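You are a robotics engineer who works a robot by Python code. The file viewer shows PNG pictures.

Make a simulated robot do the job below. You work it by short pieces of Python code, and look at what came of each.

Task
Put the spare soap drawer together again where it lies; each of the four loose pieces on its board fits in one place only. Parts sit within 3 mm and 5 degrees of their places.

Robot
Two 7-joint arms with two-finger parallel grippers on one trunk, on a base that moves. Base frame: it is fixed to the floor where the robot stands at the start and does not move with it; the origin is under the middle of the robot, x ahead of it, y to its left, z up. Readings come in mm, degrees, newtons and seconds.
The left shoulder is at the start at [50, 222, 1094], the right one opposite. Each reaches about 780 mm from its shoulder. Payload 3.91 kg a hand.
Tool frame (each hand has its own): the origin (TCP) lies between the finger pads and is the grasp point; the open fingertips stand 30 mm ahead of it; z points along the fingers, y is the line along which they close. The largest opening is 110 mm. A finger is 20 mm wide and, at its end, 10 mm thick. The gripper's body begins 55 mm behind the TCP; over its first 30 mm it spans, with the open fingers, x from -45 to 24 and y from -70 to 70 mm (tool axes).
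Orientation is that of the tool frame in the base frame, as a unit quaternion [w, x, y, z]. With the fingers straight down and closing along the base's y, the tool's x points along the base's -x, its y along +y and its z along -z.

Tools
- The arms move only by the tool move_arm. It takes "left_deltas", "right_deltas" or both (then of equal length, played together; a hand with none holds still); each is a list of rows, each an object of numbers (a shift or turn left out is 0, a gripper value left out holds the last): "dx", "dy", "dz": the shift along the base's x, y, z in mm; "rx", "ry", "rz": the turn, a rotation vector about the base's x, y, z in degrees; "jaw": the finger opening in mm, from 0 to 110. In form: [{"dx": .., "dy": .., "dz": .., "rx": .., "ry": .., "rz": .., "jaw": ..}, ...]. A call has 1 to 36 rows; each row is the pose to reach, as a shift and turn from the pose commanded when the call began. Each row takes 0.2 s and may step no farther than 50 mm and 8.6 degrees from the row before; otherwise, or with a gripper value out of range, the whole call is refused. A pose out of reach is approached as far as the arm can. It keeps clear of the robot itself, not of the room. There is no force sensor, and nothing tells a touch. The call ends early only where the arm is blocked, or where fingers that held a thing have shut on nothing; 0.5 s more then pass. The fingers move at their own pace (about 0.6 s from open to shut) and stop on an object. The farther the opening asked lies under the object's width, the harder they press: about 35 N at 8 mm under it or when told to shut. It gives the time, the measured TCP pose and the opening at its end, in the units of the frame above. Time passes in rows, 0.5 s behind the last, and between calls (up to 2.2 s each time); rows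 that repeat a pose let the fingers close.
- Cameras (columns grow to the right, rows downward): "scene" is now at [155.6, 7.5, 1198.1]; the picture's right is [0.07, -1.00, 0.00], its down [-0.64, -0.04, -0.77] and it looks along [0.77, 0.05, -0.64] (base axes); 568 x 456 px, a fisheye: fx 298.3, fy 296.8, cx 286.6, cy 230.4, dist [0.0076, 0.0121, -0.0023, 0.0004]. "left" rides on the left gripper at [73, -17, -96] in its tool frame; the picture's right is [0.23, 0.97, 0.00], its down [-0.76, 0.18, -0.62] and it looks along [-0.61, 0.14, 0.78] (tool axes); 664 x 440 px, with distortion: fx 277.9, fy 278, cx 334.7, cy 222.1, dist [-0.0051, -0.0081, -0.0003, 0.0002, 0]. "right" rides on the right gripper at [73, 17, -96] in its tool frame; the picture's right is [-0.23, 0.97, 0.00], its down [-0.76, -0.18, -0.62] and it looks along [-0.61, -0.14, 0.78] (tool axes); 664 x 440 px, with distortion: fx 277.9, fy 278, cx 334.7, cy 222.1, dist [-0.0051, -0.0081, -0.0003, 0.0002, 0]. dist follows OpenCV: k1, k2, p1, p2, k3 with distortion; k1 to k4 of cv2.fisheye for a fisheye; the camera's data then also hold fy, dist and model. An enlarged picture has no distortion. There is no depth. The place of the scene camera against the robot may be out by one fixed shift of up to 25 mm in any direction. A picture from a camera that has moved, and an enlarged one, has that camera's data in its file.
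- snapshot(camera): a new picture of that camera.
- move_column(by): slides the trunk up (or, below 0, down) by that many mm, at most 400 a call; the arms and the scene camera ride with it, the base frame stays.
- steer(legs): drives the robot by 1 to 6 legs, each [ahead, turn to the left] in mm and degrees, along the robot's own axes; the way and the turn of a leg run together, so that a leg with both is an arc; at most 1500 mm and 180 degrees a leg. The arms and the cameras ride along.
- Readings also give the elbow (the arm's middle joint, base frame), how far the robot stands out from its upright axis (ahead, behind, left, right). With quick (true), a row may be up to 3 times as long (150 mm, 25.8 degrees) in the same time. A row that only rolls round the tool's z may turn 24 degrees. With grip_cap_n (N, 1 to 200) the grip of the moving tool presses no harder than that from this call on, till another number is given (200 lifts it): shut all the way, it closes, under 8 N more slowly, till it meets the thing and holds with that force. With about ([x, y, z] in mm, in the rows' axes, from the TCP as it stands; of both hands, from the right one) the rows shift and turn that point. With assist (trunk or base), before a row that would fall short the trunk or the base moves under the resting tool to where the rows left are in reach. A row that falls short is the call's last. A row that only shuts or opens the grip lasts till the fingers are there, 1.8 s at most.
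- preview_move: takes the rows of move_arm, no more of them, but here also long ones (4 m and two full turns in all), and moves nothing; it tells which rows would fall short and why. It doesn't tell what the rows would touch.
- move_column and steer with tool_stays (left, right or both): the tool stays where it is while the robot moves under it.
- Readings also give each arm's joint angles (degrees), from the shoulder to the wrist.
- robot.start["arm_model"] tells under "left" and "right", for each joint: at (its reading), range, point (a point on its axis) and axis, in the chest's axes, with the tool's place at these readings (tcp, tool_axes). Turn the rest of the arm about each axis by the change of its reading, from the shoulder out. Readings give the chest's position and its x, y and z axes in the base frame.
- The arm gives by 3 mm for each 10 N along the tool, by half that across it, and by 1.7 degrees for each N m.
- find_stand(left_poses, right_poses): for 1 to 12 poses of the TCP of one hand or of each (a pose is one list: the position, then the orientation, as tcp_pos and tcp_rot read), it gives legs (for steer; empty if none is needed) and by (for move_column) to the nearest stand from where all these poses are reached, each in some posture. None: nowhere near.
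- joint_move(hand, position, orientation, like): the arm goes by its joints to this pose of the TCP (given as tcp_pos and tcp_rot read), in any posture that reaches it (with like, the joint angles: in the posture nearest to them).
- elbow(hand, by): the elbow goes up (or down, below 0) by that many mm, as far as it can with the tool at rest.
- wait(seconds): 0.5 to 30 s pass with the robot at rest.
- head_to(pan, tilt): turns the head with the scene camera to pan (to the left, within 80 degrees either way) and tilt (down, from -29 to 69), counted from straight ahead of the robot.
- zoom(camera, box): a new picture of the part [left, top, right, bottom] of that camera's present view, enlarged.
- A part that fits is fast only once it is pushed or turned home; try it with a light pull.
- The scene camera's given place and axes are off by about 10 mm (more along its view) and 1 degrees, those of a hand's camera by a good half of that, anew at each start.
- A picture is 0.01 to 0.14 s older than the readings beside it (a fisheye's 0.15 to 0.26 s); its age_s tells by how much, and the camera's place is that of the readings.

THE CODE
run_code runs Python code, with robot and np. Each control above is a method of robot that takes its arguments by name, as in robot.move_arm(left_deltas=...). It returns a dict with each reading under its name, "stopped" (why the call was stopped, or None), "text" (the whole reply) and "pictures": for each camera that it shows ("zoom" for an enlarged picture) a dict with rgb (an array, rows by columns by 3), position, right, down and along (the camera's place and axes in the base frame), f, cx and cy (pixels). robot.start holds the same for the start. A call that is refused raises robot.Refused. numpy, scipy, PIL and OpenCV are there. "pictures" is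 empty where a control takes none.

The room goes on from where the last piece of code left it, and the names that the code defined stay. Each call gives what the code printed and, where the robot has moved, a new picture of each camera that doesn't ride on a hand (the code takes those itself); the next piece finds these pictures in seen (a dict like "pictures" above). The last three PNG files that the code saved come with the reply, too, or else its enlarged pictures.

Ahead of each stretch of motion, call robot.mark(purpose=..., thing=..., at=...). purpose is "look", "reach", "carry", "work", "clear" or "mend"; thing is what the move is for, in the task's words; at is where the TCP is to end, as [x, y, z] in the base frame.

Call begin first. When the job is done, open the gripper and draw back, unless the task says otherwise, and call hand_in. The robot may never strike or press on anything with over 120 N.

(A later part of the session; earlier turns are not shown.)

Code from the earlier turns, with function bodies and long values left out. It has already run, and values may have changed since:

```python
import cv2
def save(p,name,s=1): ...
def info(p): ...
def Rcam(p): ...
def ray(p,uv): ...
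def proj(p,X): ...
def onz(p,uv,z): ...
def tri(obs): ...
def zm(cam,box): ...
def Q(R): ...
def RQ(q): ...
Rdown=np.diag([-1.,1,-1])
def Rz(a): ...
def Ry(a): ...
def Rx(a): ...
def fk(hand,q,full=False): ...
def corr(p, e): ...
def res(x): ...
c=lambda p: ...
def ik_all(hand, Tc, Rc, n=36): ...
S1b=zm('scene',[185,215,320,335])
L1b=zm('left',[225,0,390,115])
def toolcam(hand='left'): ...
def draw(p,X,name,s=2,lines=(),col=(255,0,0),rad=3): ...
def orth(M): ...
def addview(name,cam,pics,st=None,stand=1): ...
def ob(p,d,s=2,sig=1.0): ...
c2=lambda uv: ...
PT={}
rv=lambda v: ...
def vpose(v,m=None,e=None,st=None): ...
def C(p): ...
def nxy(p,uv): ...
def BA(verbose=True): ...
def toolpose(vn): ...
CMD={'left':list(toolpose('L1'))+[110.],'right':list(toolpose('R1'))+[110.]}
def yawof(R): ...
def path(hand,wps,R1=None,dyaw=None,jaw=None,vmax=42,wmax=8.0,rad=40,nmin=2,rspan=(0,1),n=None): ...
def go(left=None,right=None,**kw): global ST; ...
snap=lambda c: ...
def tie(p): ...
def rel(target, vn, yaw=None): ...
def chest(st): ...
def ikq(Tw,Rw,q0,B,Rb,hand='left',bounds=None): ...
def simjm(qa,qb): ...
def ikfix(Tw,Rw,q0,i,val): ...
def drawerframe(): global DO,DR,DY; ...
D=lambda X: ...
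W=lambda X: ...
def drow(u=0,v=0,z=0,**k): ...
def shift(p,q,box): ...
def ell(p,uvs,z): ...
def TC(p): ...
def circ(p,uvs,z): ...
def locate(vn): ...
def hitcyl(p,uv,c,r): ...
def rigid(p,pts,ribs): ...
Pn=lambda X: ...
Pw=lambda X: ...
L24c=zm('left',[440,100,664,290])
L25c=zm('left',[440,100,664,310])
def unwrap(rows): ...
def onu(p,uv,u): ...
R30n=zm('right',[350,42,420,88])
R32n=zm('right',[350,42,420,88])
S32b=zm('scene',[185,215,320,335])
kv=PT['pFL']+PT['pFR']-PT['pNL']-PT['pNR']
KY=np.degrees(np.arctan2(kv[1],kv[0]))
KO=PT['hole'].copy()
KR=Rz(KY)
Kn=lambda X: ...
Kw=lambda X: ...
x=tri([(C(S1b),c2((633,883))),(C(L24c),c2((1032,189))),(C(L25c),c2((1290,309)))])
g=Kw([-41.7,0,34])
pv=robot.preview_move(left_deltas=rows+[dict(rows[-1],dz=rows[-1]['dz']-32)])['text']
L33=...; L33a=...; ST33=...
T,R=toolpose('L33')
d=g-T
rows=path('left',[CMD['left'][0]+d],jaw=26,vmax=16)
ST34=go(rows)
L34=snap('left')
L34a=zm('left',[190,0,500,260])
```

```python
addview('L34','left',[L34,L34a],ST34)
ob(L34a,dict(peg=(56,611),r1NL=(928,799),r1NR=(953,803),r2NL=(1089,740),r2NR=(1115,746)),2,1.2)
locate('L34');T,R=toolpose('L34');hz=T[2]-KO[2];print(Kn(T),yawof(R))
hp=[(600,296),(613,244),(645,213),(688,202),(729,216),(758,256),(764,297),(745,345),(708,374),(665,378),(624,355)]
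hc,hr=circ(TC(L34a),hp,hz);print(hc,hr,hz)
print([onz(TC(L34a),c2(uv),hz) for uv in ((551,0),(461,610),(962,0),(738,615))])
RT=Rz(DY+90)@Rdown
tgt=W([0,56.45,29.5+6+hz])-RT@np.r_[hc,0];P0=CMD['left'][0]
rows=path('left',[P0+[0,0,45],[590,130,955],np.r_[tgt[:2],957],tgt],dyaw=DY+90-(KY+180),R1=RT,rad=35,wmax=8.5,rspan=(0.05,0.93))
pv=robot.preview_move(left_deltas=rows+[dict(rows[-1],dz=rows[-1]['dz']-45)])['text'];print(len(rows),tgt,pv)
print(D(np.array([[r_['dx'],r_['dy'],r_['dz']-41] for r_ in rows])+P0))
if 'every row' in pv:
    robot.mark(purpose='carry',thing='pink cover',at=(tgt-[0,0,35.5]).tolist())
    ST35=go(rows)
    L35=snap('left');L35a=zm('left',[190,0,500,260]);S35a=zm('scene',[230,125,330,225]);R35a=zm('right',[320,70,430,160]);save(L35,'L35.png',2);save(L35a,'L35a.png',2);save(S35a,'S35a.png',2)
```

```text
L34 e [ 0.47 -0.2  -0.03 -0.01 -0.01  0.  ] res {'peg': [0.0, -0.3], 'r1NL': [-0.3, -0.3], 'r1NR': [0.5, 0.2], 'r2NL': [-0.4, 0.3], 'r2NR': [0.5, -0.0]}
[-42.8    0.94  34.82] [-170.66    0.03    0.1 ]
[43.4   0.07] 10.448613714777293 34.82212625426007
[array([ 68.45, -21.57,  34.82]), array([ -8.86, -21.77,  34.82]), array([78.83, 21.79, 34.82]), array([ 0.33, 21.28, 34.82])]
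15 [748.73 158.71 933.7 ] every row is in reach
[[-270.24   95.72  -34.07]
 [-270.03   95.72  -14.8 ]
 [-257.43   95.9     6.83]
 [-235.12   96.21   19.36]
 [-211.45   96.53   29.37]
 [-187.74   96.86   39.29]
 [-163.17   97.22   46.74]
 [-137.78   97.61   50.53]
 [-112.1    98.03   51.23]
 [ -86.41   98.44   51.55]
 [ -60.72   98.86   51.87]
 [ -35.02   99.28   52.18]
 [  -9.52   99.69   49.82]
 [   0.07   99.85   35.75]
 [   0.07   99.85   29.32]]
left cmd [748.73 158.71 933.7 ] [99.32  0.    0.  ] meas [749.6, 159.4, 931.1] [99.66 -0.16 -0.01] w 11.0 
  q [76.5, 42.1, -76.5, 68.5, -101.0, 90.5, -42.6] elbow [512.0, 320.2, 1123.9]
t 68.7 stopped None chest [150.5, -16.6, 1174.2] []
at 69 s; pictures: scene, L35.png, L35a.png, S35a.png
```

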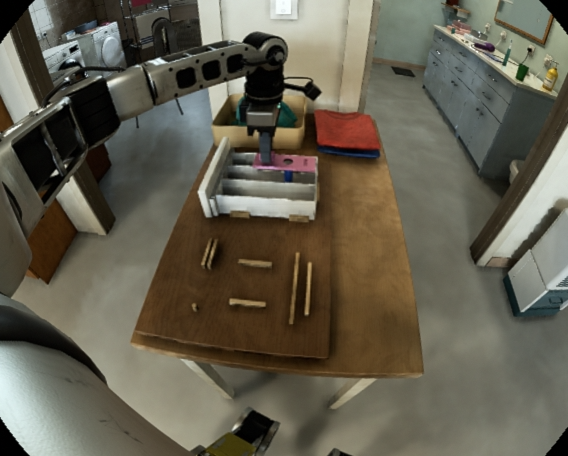

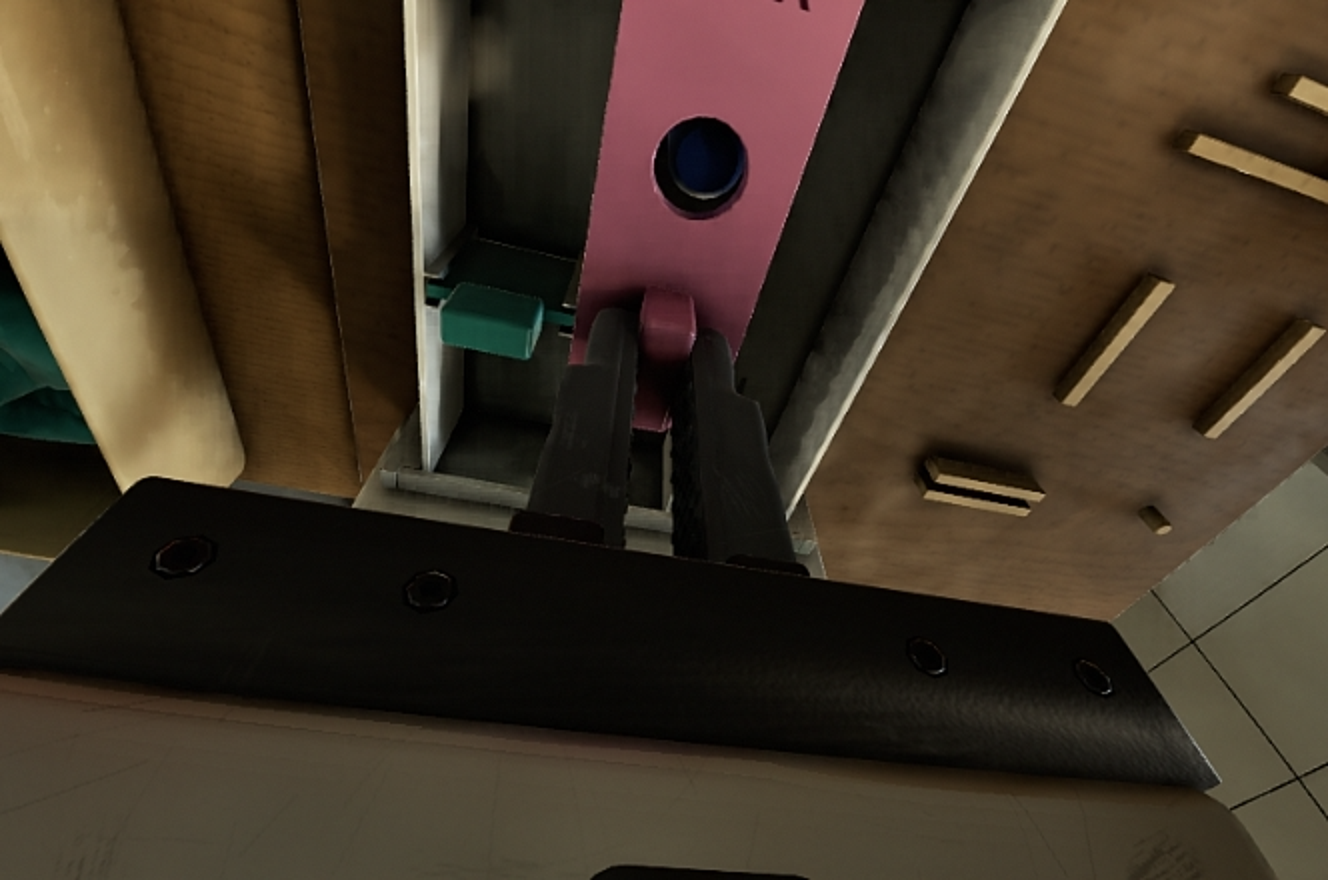

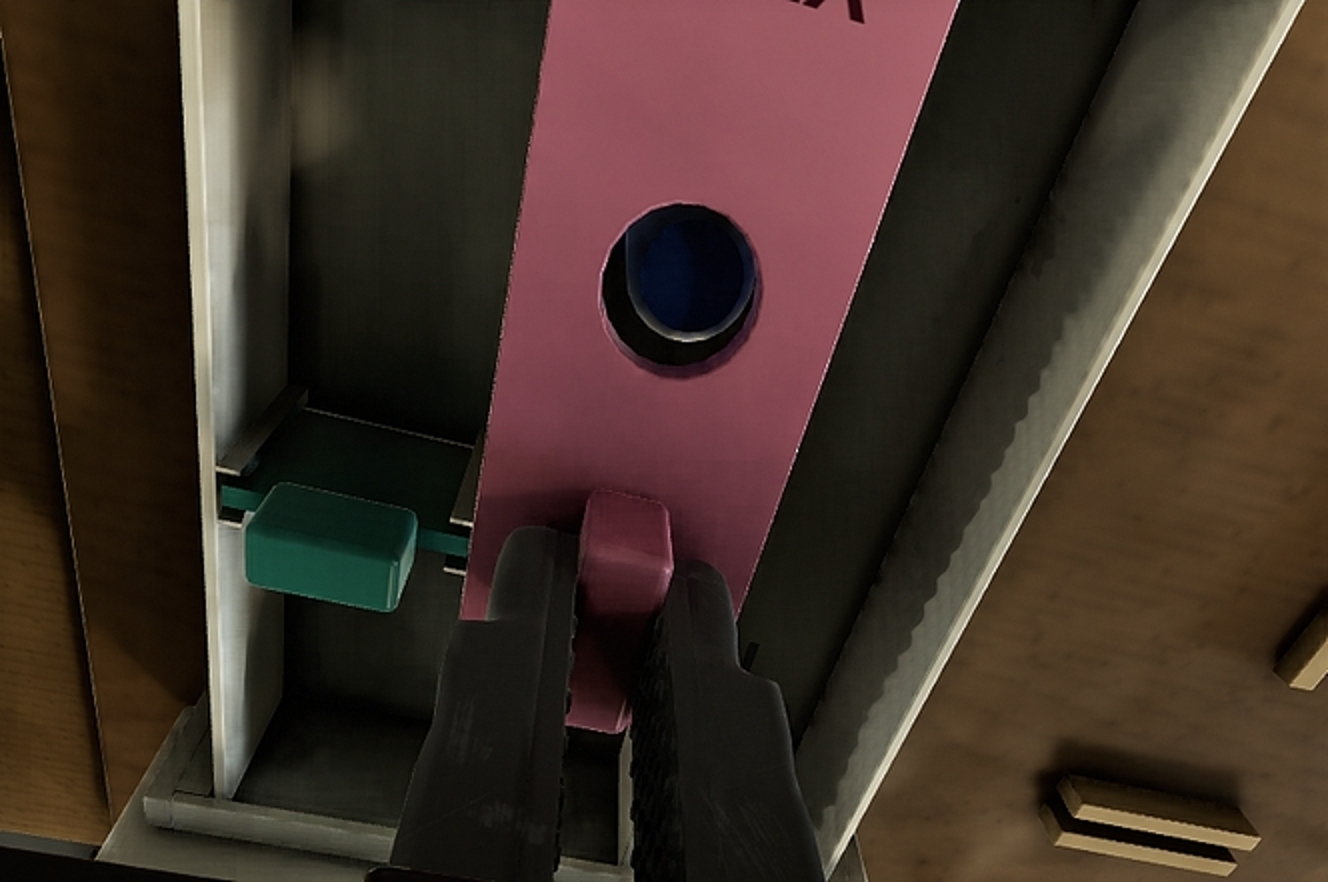

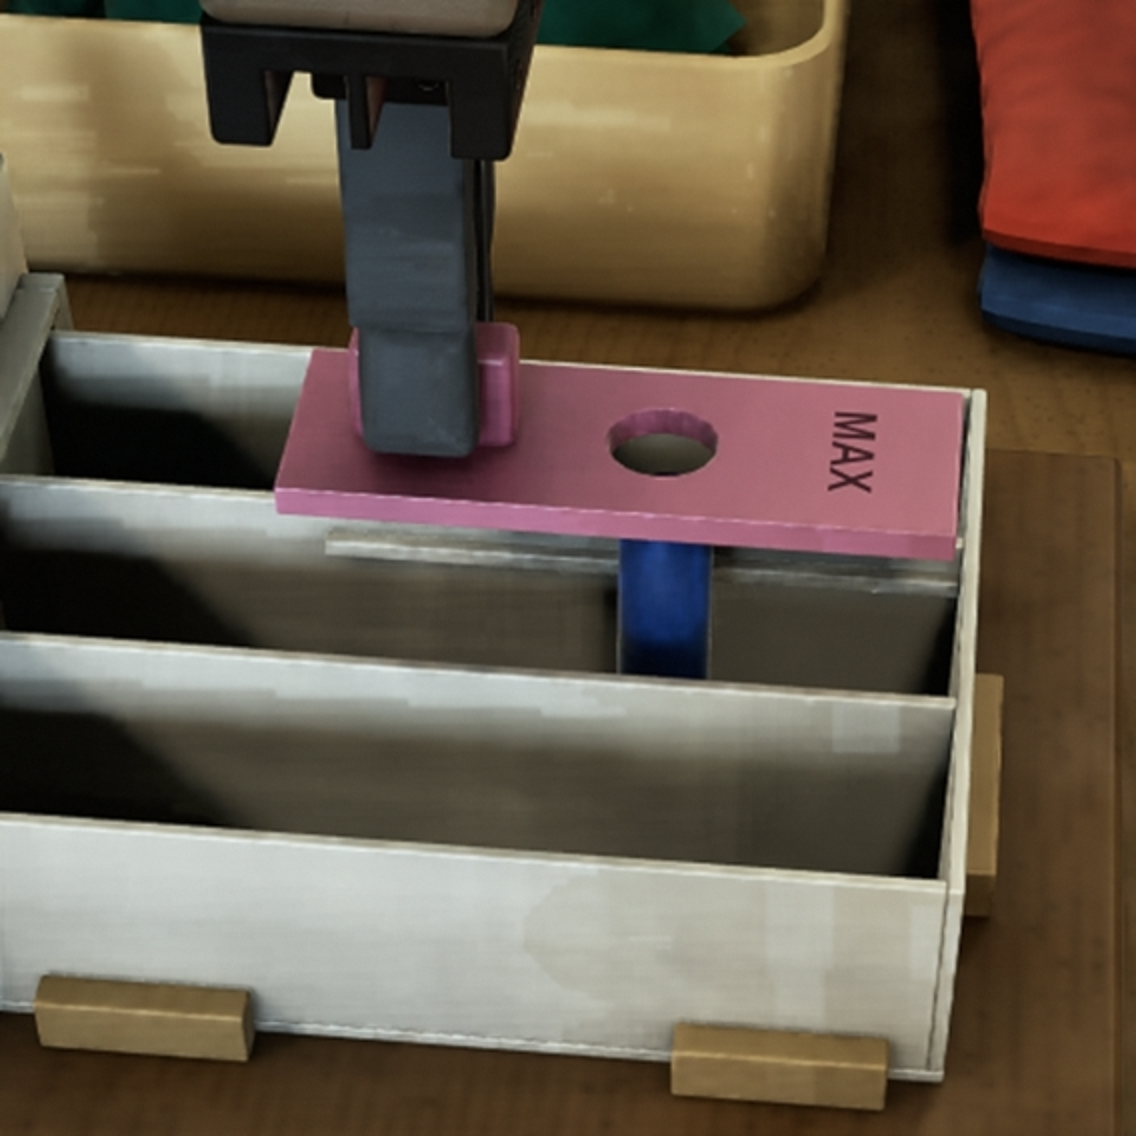

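```python
L35h=zm('left',[300,40,400,125]);im=np.clip((L35h['rgb']/255.)**0.6*255,0,255).astype(np.uint8);save(im,'x.png',2)
addview('L35','left',[L35,L35a,L35h],ST35)
T,R=toolpose('L35');zt=D(T)[2];print(D(T),yawof(R))
def edge_line(p,a,b,z,w=4,sign=1):
    g=cv2.cvtColor(p['rgb'],cv2.COLOR_RGB2GRAY).astype(float);a=np.array(c2(a));b=np.array(c2(b));X=[]
    for y in range(int(max(a[1],2)),int(b[1]),3):
        x=int(round(a[0]+(b[0]-a[0])*(y-a[1])/(b[1]-a[1])));d=np.diff(g[y,x-w:x+w+1])*sign;i=int(np.argmax(d))
        if 0<i<len(d)-1: X.append(onz(TC(p),(x-w+i+.5+.5*(d[i-1]-d[i+1])/(d[i-1]-2*d[i]+d[i+1]),y),z))
    X=np.array(X);k=np.polyfit(X[:,0],X[:,1],1);return round(np.degrees(k[0]),2),round(np.polyval(k,36),2),round(np.std(X[:,1]-np.polyval(k,X[:,0])),2)
print('far wall',edge_line(L35a,(179,0),(209,680),zt),'near wall',edge_line(L35a,(1305,0),(862,820),zt,sign=-1))
print('cover',edge_line(L35a,(549,0),(487,430),hz),edge_line(L35a,(961,0),(745,600),hz,sign=-1))
print('ribs',onz(TC(L35a),c2((450,520)),zt),onz(TC(L35a),c2((444,570)),zt))
```

```text
[  0.82 100.7   68.33] [99.63 -0.17 -0.02]
far wall (np.float64(0.15), np.float64(-72.94), np.float64(0.05)) near wall (np.float64(0.36), np.float64(76.33), np.float64(0.04))
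cover (np.float64(0.44), np.float64(-21.81), np.float64(0.11)) (np.float64(0.1), np.float64(21.43), np.float64(0.04))
ribs [-10.42 -28.12  68.33] [-21.   -28.06  68.33]
at 69 s; pictures: x.png
```

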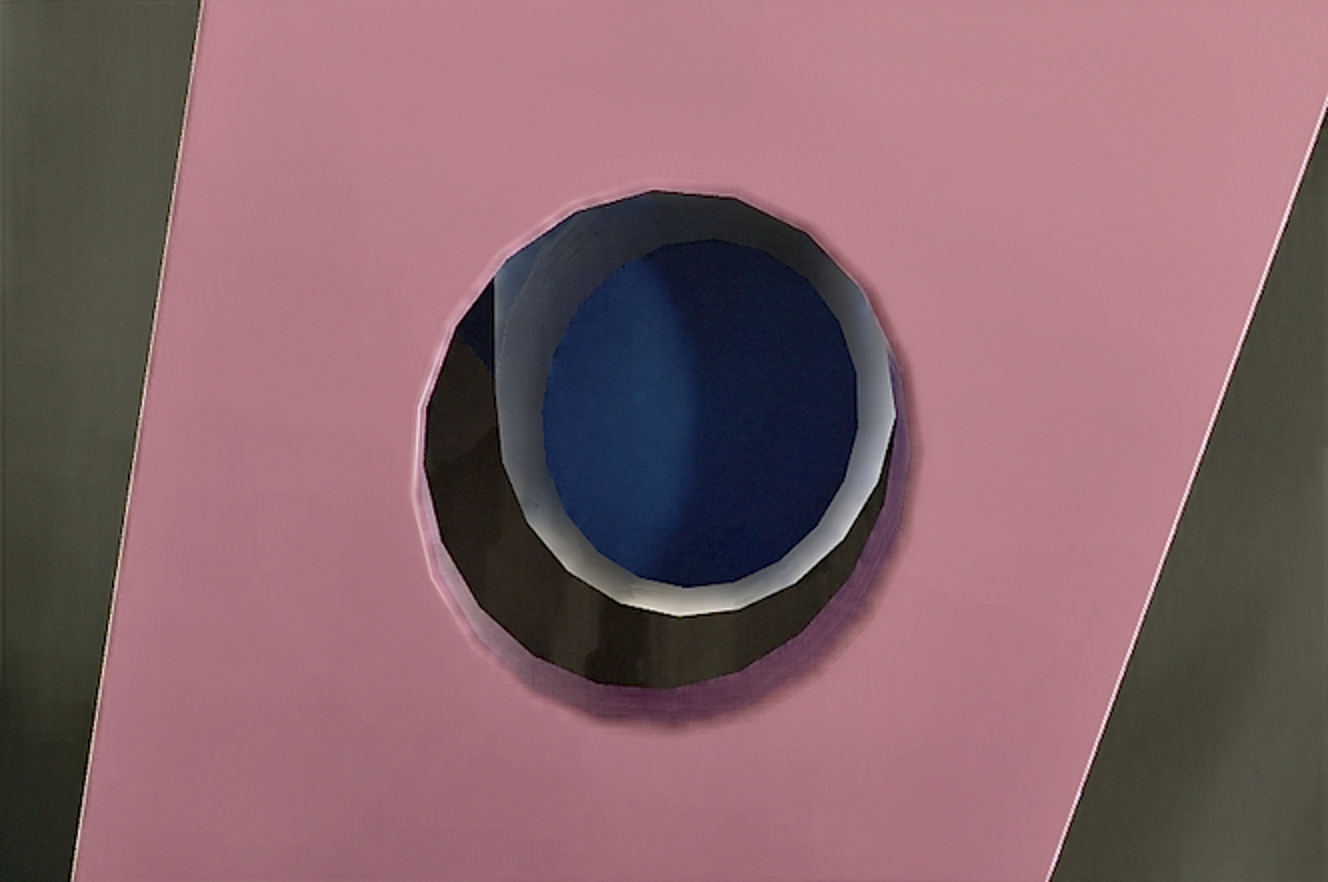

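```python
cc,cr=circ(TC(L35h),[(714,239),(807,279),(857,375),(845,481),(781,557),(686,587),(597,544),(546,452),(554,353),(620,269)],zt-24.1)
hb,hbr=circ(TC(L35h),[(655,190),(735,198),(806,233),(893,424),(860,560),(805,632),(736,673),(668,689),(601,684),(535,656),(478,607),(440,545),(424,470),(428,405),(456,328),(509,258),(577,211)],hz+6)
print(cc,cr,hb,hbr)
dt=np.array([cc[0]-hb[0],(cc[1]-hb[1]+1.9)/2,0]);d=DR.T@(R@dt);print(d)
if np.abs(d).max()<3:
    robot.mark(purpose='work',thing='pink cover',at=W([0,99.8,35]).tolist())
    ST36=go([drow(d[0],d[1],z) for z in (-1.5,-6,-13,-20,-24)])
    L36=snap('left');L36a=zm('left',[190,0,500,260]);L36h=zm('left',[300,40,400,125]);S36a=zm('scene',[230,125,330,225]);save(L36a,'L36a.png',2);save(S36a,'S36a.png',2)
    print(D(ST36['left_tcp_pos']),D(CMD['left'][0]))
```

```text
[43.98  1.91] 6.970645779706932 [42.87  0.08] 10.043004133920913
[-1.86 -1.12 -0.  ]
left cmd [747.08 157.3  909.7 ] [99.32  0.    0.  ] meas [749.1, 157.7, 909.5] [99.24 -0.32 -0.03] w 11.0 
  q [74.3, 41.7, -77.1, 68.0, -101.8, 87.9, -42.9] elbow [511.5, 317.2, 1115.2]
t 70.1 stopped None chest [150.5, -16.6, 1174.2] []
[ 0.26 98.79 46.12] [-1.79 98.72 46.32]
at 70 s; pictures: scene, L36a.png, S36a.png
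```

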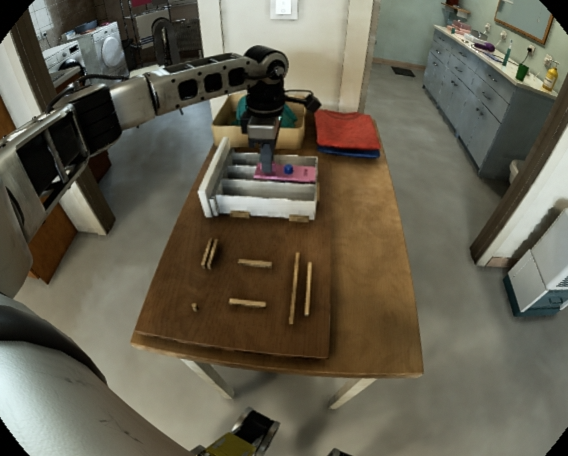

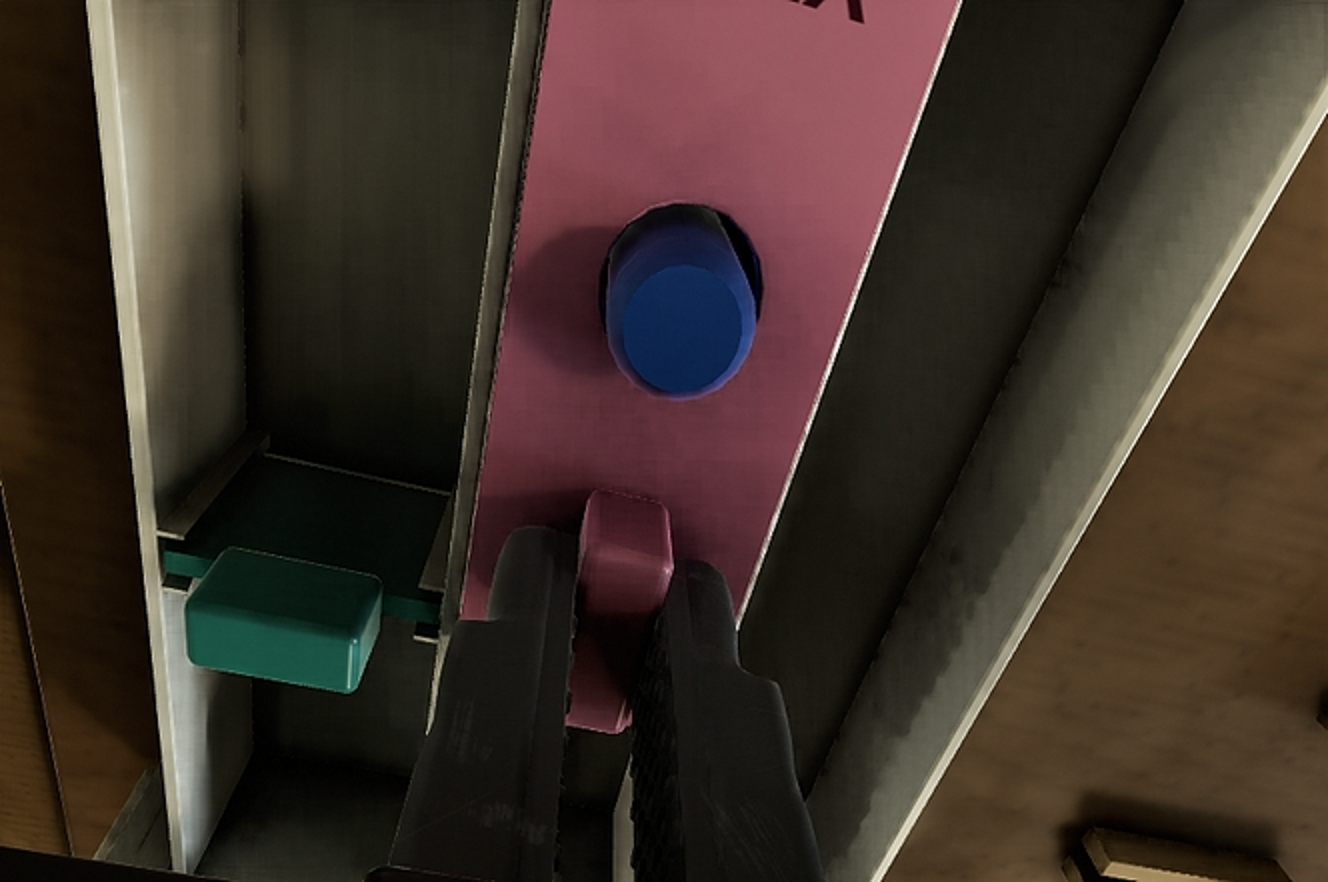

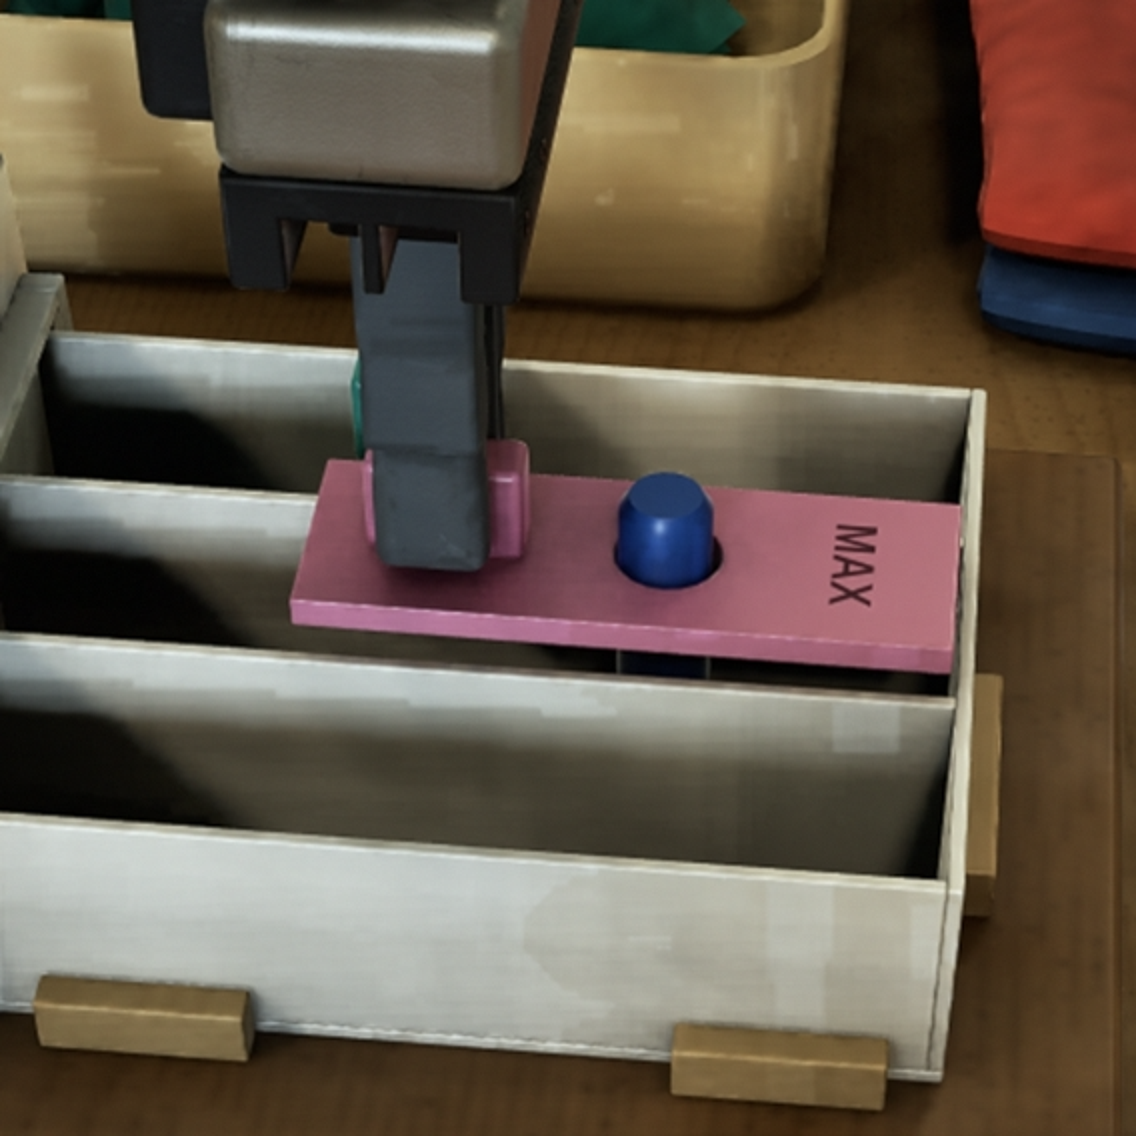

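```python
addview('L36','left',[L36,L36a,L36h],ST36)
T,R=toolpose('L36');zt=D(T)[2];print(D(T),yawof(R))
for z in (zt-1,zt,zt+1):
    print(round(z,1),'far wall',edge_line(L36a,(88,0),(160,760),z),'w3 outer',edge_line(L36a,(518,0),(460,440),z),'w2 outer',edge_line(L36a,(966,0),(747,600),z,sign=-1),'near wall',edge_line(L36a,(1310,142),(890,860),z,sign=-1))
print('cover',edge_line(L36a,(549,0),(487,430),hz,w=2))
print('cap',circ(TC(L36a),[(684,266),(722,279),(741,320),(731,365),(698,391),(660,391),(629,366),(623,326),(643,282)],zt-24.1),'hole',hb)
print('ribs',onz(TC(L36a),c2((420,585)),zt),onz(TC(L36a),c2((413,637)),zt))
```

```text
[ 0.24 98.92 45.97] [99.23 -0.23  0.01]
45.0 far wall (np.float64(-0.27), np.float64(-74.78), np.float64(0.04)) w3 outer (np.float64(-0.19), np.float64(-25.83), np.float64(0.04)) w2 outer (np.float64(-0.18), np.float64(24.75), np.float64(0.03)) near wall (np.float64(-0.08), np.float64(73.88), np.float64(0.04))
46.0 far wall (np.float64(-0.27), np.float64(-75.21), np.float64(0.04)) w3 outer (np.float64(-0.19), np.float64(-25.91), np.float64(0.05)) w2 outer (np.float64(-0.18), np.float64(25.03), np.float64(0.03)) near wall (np.float64(-0.08), np.float64(74.51), np.float64(0.04))
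47.0 far wall (np.float64(-0.27), np.float64(-75.65), np.float64(0.04)) w3 outer (np.float64(-0.19), np.float64(-26.0), np.float64(0.05)) w2 outer (np.float64(-0.18), np.float64(25.31), np.float64(0.03)) near wall (np.float64(-0.08), np.float64(75.14), np.float64(0.04))
cover (np.float64(0.73), np.float64(-21.94), np.float64(0.1))
cap (array([42.09, -0.29]), np.float64(7.117671397144992)) hole [42.87  0.08]
ribs [-12.36 -29.76  45.97] [-22.89 -29.97  45.97]
at 70 s; pictures: none, as the robot has not moved
```

```python
ST37=go([drow(0,0.9,z,rz=0.5) for z in (-1,-4,-8,-12,-16,-19.5)])
print(D(ST37['left_tcp_pos']),D(CMD['left'][0]))
L37a=zm('left',[190,0,500,260]);S37a=zm('scene',[230,125,330,225]);R37a=zm('right',[320,70,430,160]);save(L37a,'L37a.png',2);save(S37a,'S37a.png',2);save(R37a,'R37a.png',2)
```

```text
left cmd [746.93 158.19 890.2 ] [99.82  0.    0.  ] meas [747.9, 157.8, 902.7] [99.57  0.12  0.5 ] w 11.3 
  q [73.6, 41.1, -77.0, 66.3, -101.6, 87.3, -43.7] elbow [511.0, 314.5, 1114.8]
t 71.7 stopped None chest [145.7, -17.5, 1174.6] []
[-0.9  99.08 39.32] [-1.79 99.62 26.82]
at 72 s; pictures: scene, L37a.png, S37a.png, R37a.png
```

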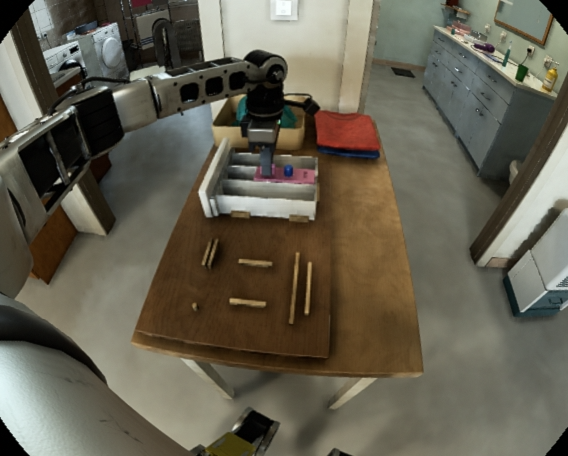

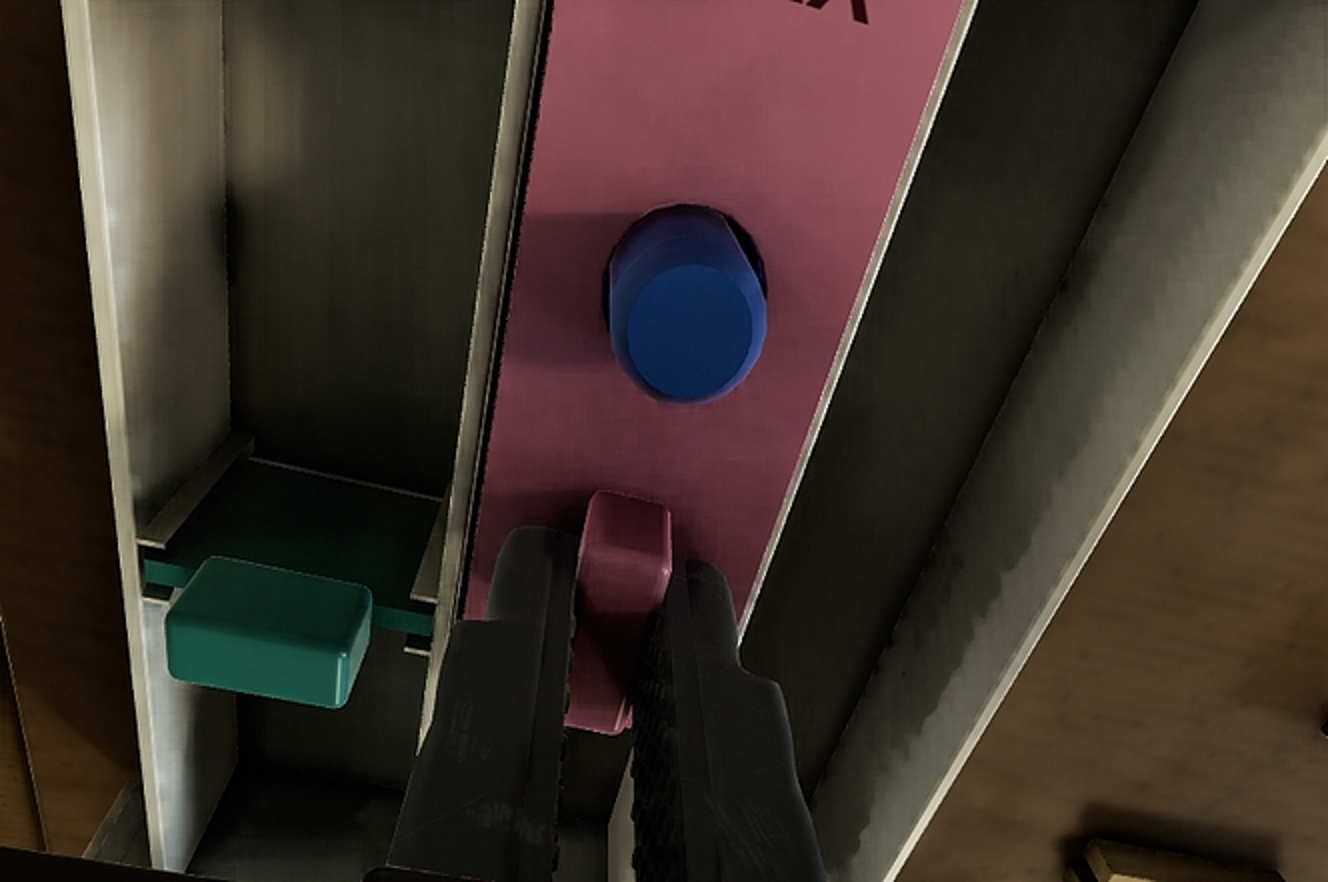

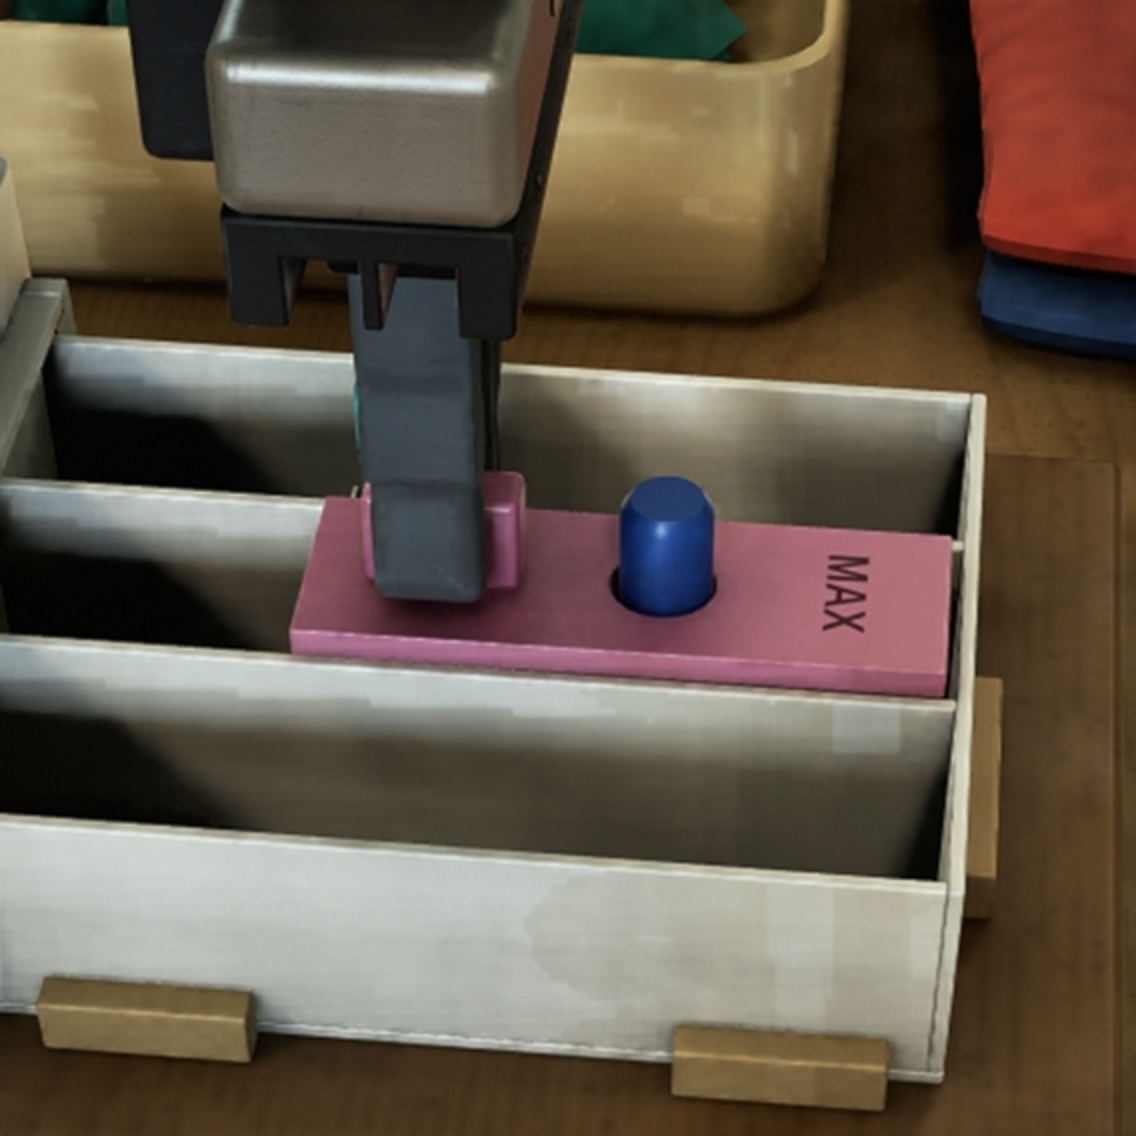

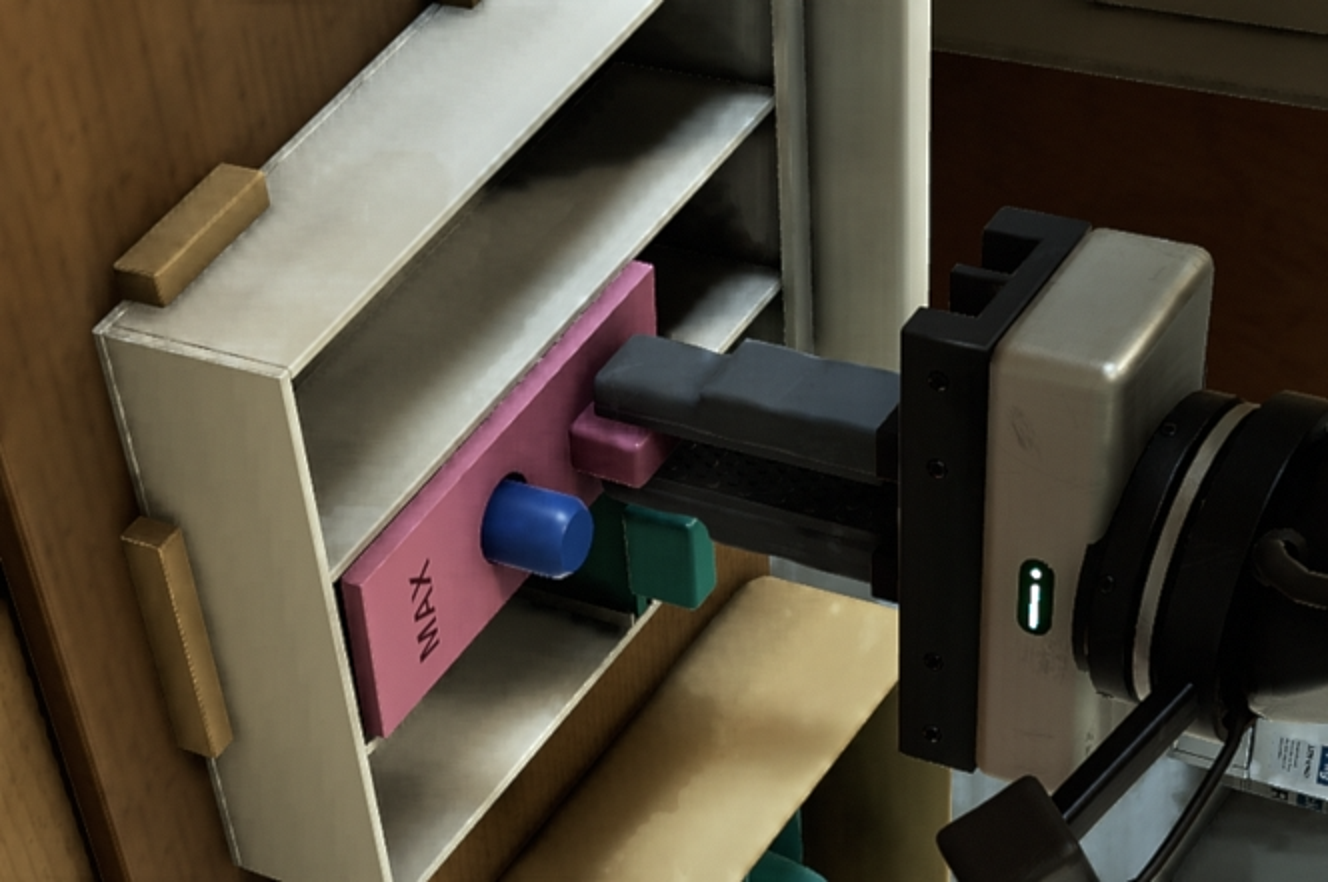

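```python
z=40
print('far wall',edge_line(L37a,(61,0),(146,790),z),'w3 outer',edge_line(L37a,(514,0),(453,440),z),'w2 outer',edge_line(L37a,(979,0),(754,600),z,sign=-1),'near wall',edge_line(L37a,(1310,193),(902,860),z,sign=-1))
print('cover',edge_line(L37a,(553,0),(490,430),hz,w=2),edge_line(L37a,(966,0),(747,600),hz,w=3))
print('cap',circ(TC(L37a),[(692,264),(731,278),(752,322),(740,370),(705,398),(667,398),(635,371),(627,328),(650,281)],z-24.1))
```

```text
far wall (np.float64(0.29), np.float64(-75.53), np.float64(0.04)) w3 outer (np.float64(0.32), np.float64(-25.98), np.float64(0.04)) w2 outer (np.float64(0.21), np.float64(24.83), np.float64(0.03)) near wall (np.float64(0.25), np.float64(73.83), np.float64(0.04))
cover (np.float64(0.07), np.float64(-21.3), np.float64(0.07)) (np.float64(-0.04), np.float64(21.84), np.float64(0.05))
cap (array([43.39, -0.09]), np.float64(7.154454815645637))
at 72 s; pictures: none, as the robot has not moved
```

```python
robot.mark(purpose='mend',thing='pink cover',at=W([0,99.6,35]).tolist())
ST38=go([drow(0,0,10),drow(0.7,0,16),drow(1.4,0,16.5)])
print(D(ST38['left_tcp_pos']),D(CMD['left'][0]))
L38a=zm('left',[190,0,500,260]);save(L38a,'L38a.png',2)
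z=41.5
print('far wall',edge_line(L38a,(68,0),(151,790),z,w=7),'w3 outer',edge_line(L38a,(516,0),(456,440),z),'w2 outer',edge_line(L38a,(978,0),(754,600),z,sign=-1),'near wall',edge_line(L38a,(1310,185),(900,860),z,w=6,sign=-1))
print('cover',edge_line(L38a,(551,0),(488,430),hz,w=3),edge_line(L38a,(963,0),(745,600),hz,w=3))
```

```text
left cmd [748.31 158.41 906.7 ] [99.82  0.    0.  ] meas [750.0, 158.4, 906.6] [99.73 -0.16 -0.01] w 10.7 
  q [74.0, 41.5, -77.1, 67.5, -102.0, 87.5, -42.8] elbow [509.7, 316.6, 1110.1]
t 72.7 stopped None chest [150.0, -17.5, 1174.2] []
[ 1.27 99.34 43.22] [-0.39 99.62 43.32]
far wall (np.float64(-0.77), np.float64(-74.56), np.float64(0.71)) w3 outer (np.float64(0.64), np.float64(-26.32), np.float64(0.42)) w2 outer (np.float64(0.3), np.float64(25.95), np.float64(0.02)) near wall (np.float64(0.46), np.float64(75.02), np.float64(0.04))
cover (np.float64(0.15), np.float64(-21.67), np.float64(0.19)) (np.float64(0.49), np.float64(21.57), np.float64(0.29))
at 73 s; pictures: scene, L38a.png
```

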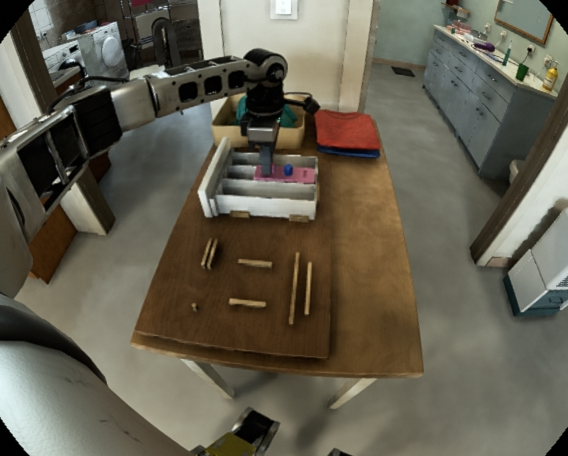

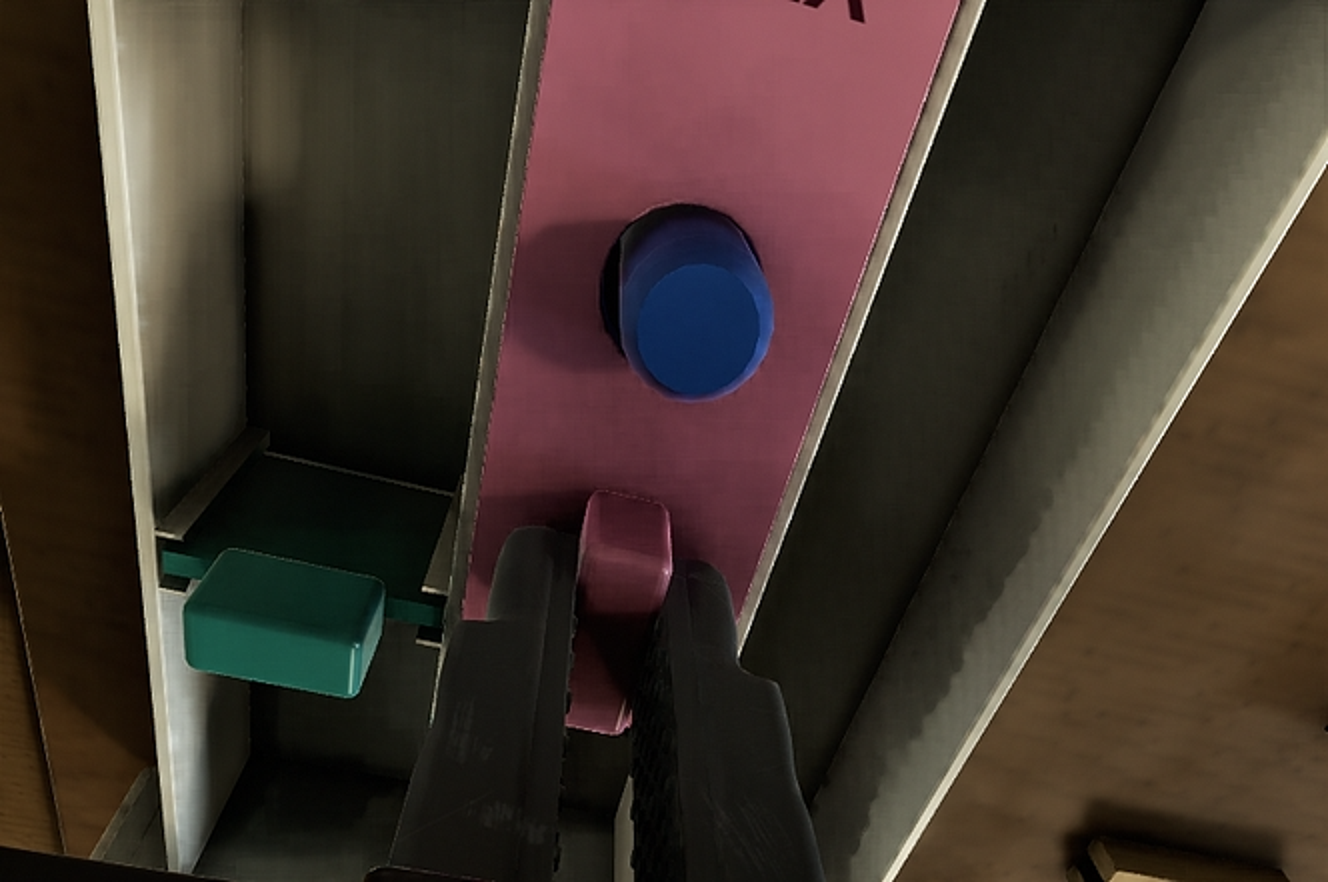

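```python
for z in (42,43,44):
    print(z,'far wall',edge_line(L38a,(87,0),(162,790),z),'w3 outer',edge_line(L38a,(528,0),(466,440),z),'w2 outer',edge_line(L38a,(986,0),(759,600),z,sign=-1),'near wall',edge_line(L38a,(1310,195),(902,860),z,sign=-1))
print('cover',edge_line(L38a,(550,0),(488,430),hz,w=3,sign=-1),edge_line(L38a,(961,0),(744,600),hz,w=3,sign=-1))
print('cap',circ(TC(L38a),[(700,263),(739,277),(759,320),(747,367),(712,395),(675,394),(644,368),(637,326),(659,280)],43-24.1))
L38h=zm('left',[280,30,430,140]);save(L38h,'x.png',2)
```

```text
42 far wall (np.float64(0.19), np.float64(-73.5), np.float64(0.04)) w3 outer (np.float64(0.3), np.float64(-24.51), np.float64(0.04)) w2 outer (np.float64(0.33), np.float64(26.14), np.float64(0.03)) near wall (np.float64(0.46), np.float64(75.35), np.float64(0.04))
43 far wall (np.float64(0.19), np.float64(-73.94), np.float64(0.04)) w3 outer (np.float64(0.3), np.float64(-24.58), np.float64(0.04)) w2 outer (np.float64(0.33), np.float64(26.43), np.float64(0.03)) near wall (np.float64(0.46), np.float64(76.0), np.float64(0.04))
44 far wall (np.float64(0.19), np.float64(-74.37), np.float64(0.04)) w3 outer (np.float64(0.3), np.float64(-24.66), np.float64(0.04)) w2 outer (np.float64(0.33), np.float64(26.73), np.float64(0.03)) near wall (np.float64(0.46), np.float64(76.66), np.float64(0.04))
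cover (np.float64(-0.77), np.float64(-21.55), np.float64(0.25)) (np.float64(0.16), np.float64(21.56), np.float64(0.21))
cap (array([43.16,  1.15]), np.float64(7.183829144278888))
at 73 s; pictures: x.png
```

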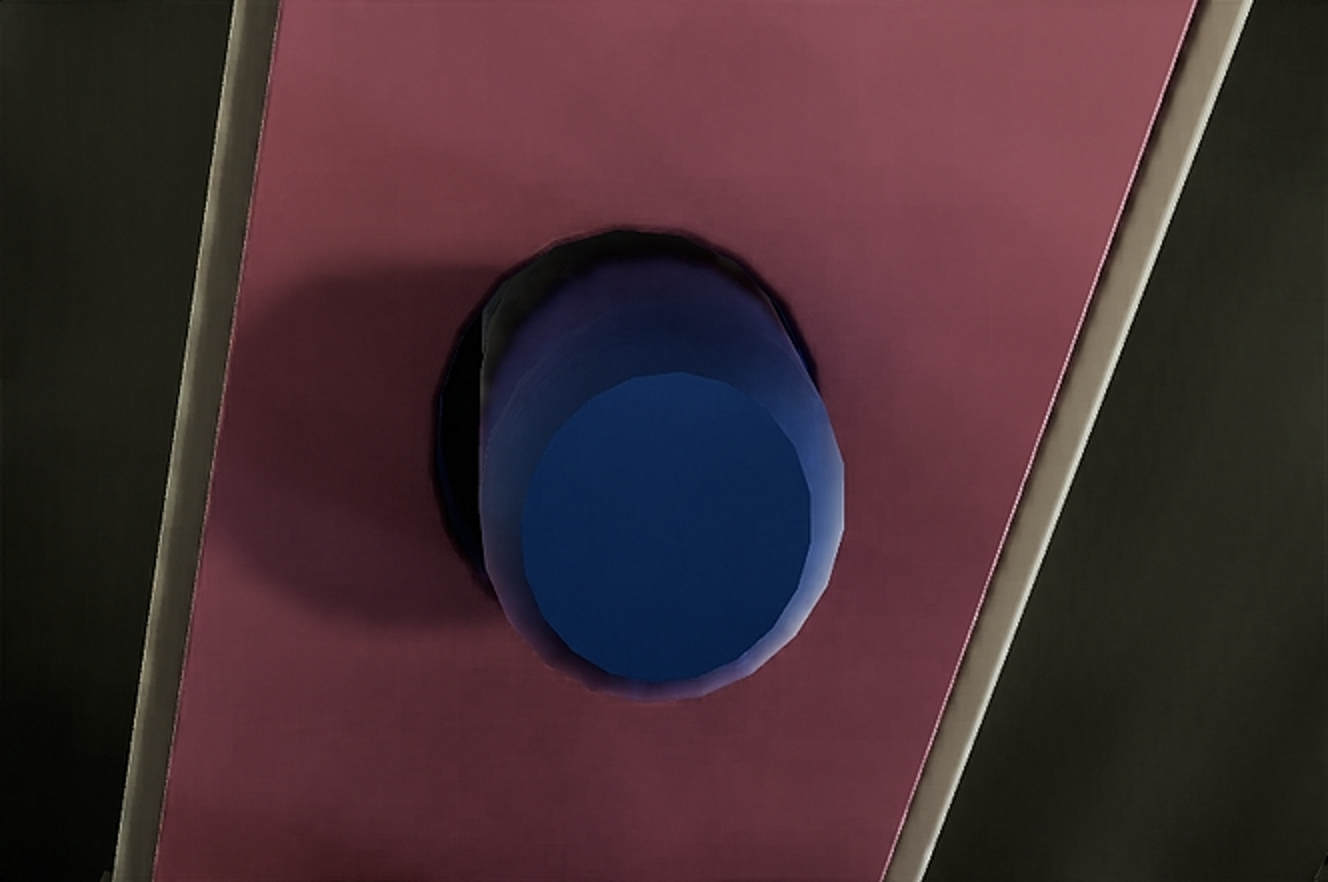

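```python
robot.mark(purpose='work',thing='pink cover',at=W([0,99.6,34.5]).tolist())
ST39=go([drow(-0.7,0,z) for z in (-2,-4.5,-7.5,-10.5)])
print(D(ST39['left_tcp_pos']),D(CMD['left'][0]))
L39a=zm('left',[190,0,500,260]);S39a=zm('scene',[230,125,330,225]);save(L39a,'L39a.png',2);save(S39a,'S39a.png',2)
```

```text
left cmd [747.62 158.3  896.2 ] [99.82  0.    0.  ] meas [747.5, 157.6, 899.5] [99.66 -0.24 -0.1 ] w 10.7 
  q [73.1, 41.6, -77.2, 67.5, -102.2, 86.3, -42.7] elbow [506.2, 317.9, 1109.6]
t 73.6 stopped None chest [149.1, -17.5, 1175.2] []
[-1.33 98.95 36.12] [-1.09 99.62 32.82]
at 74 s; pictures: scene, L39a.png, S39a.png
```

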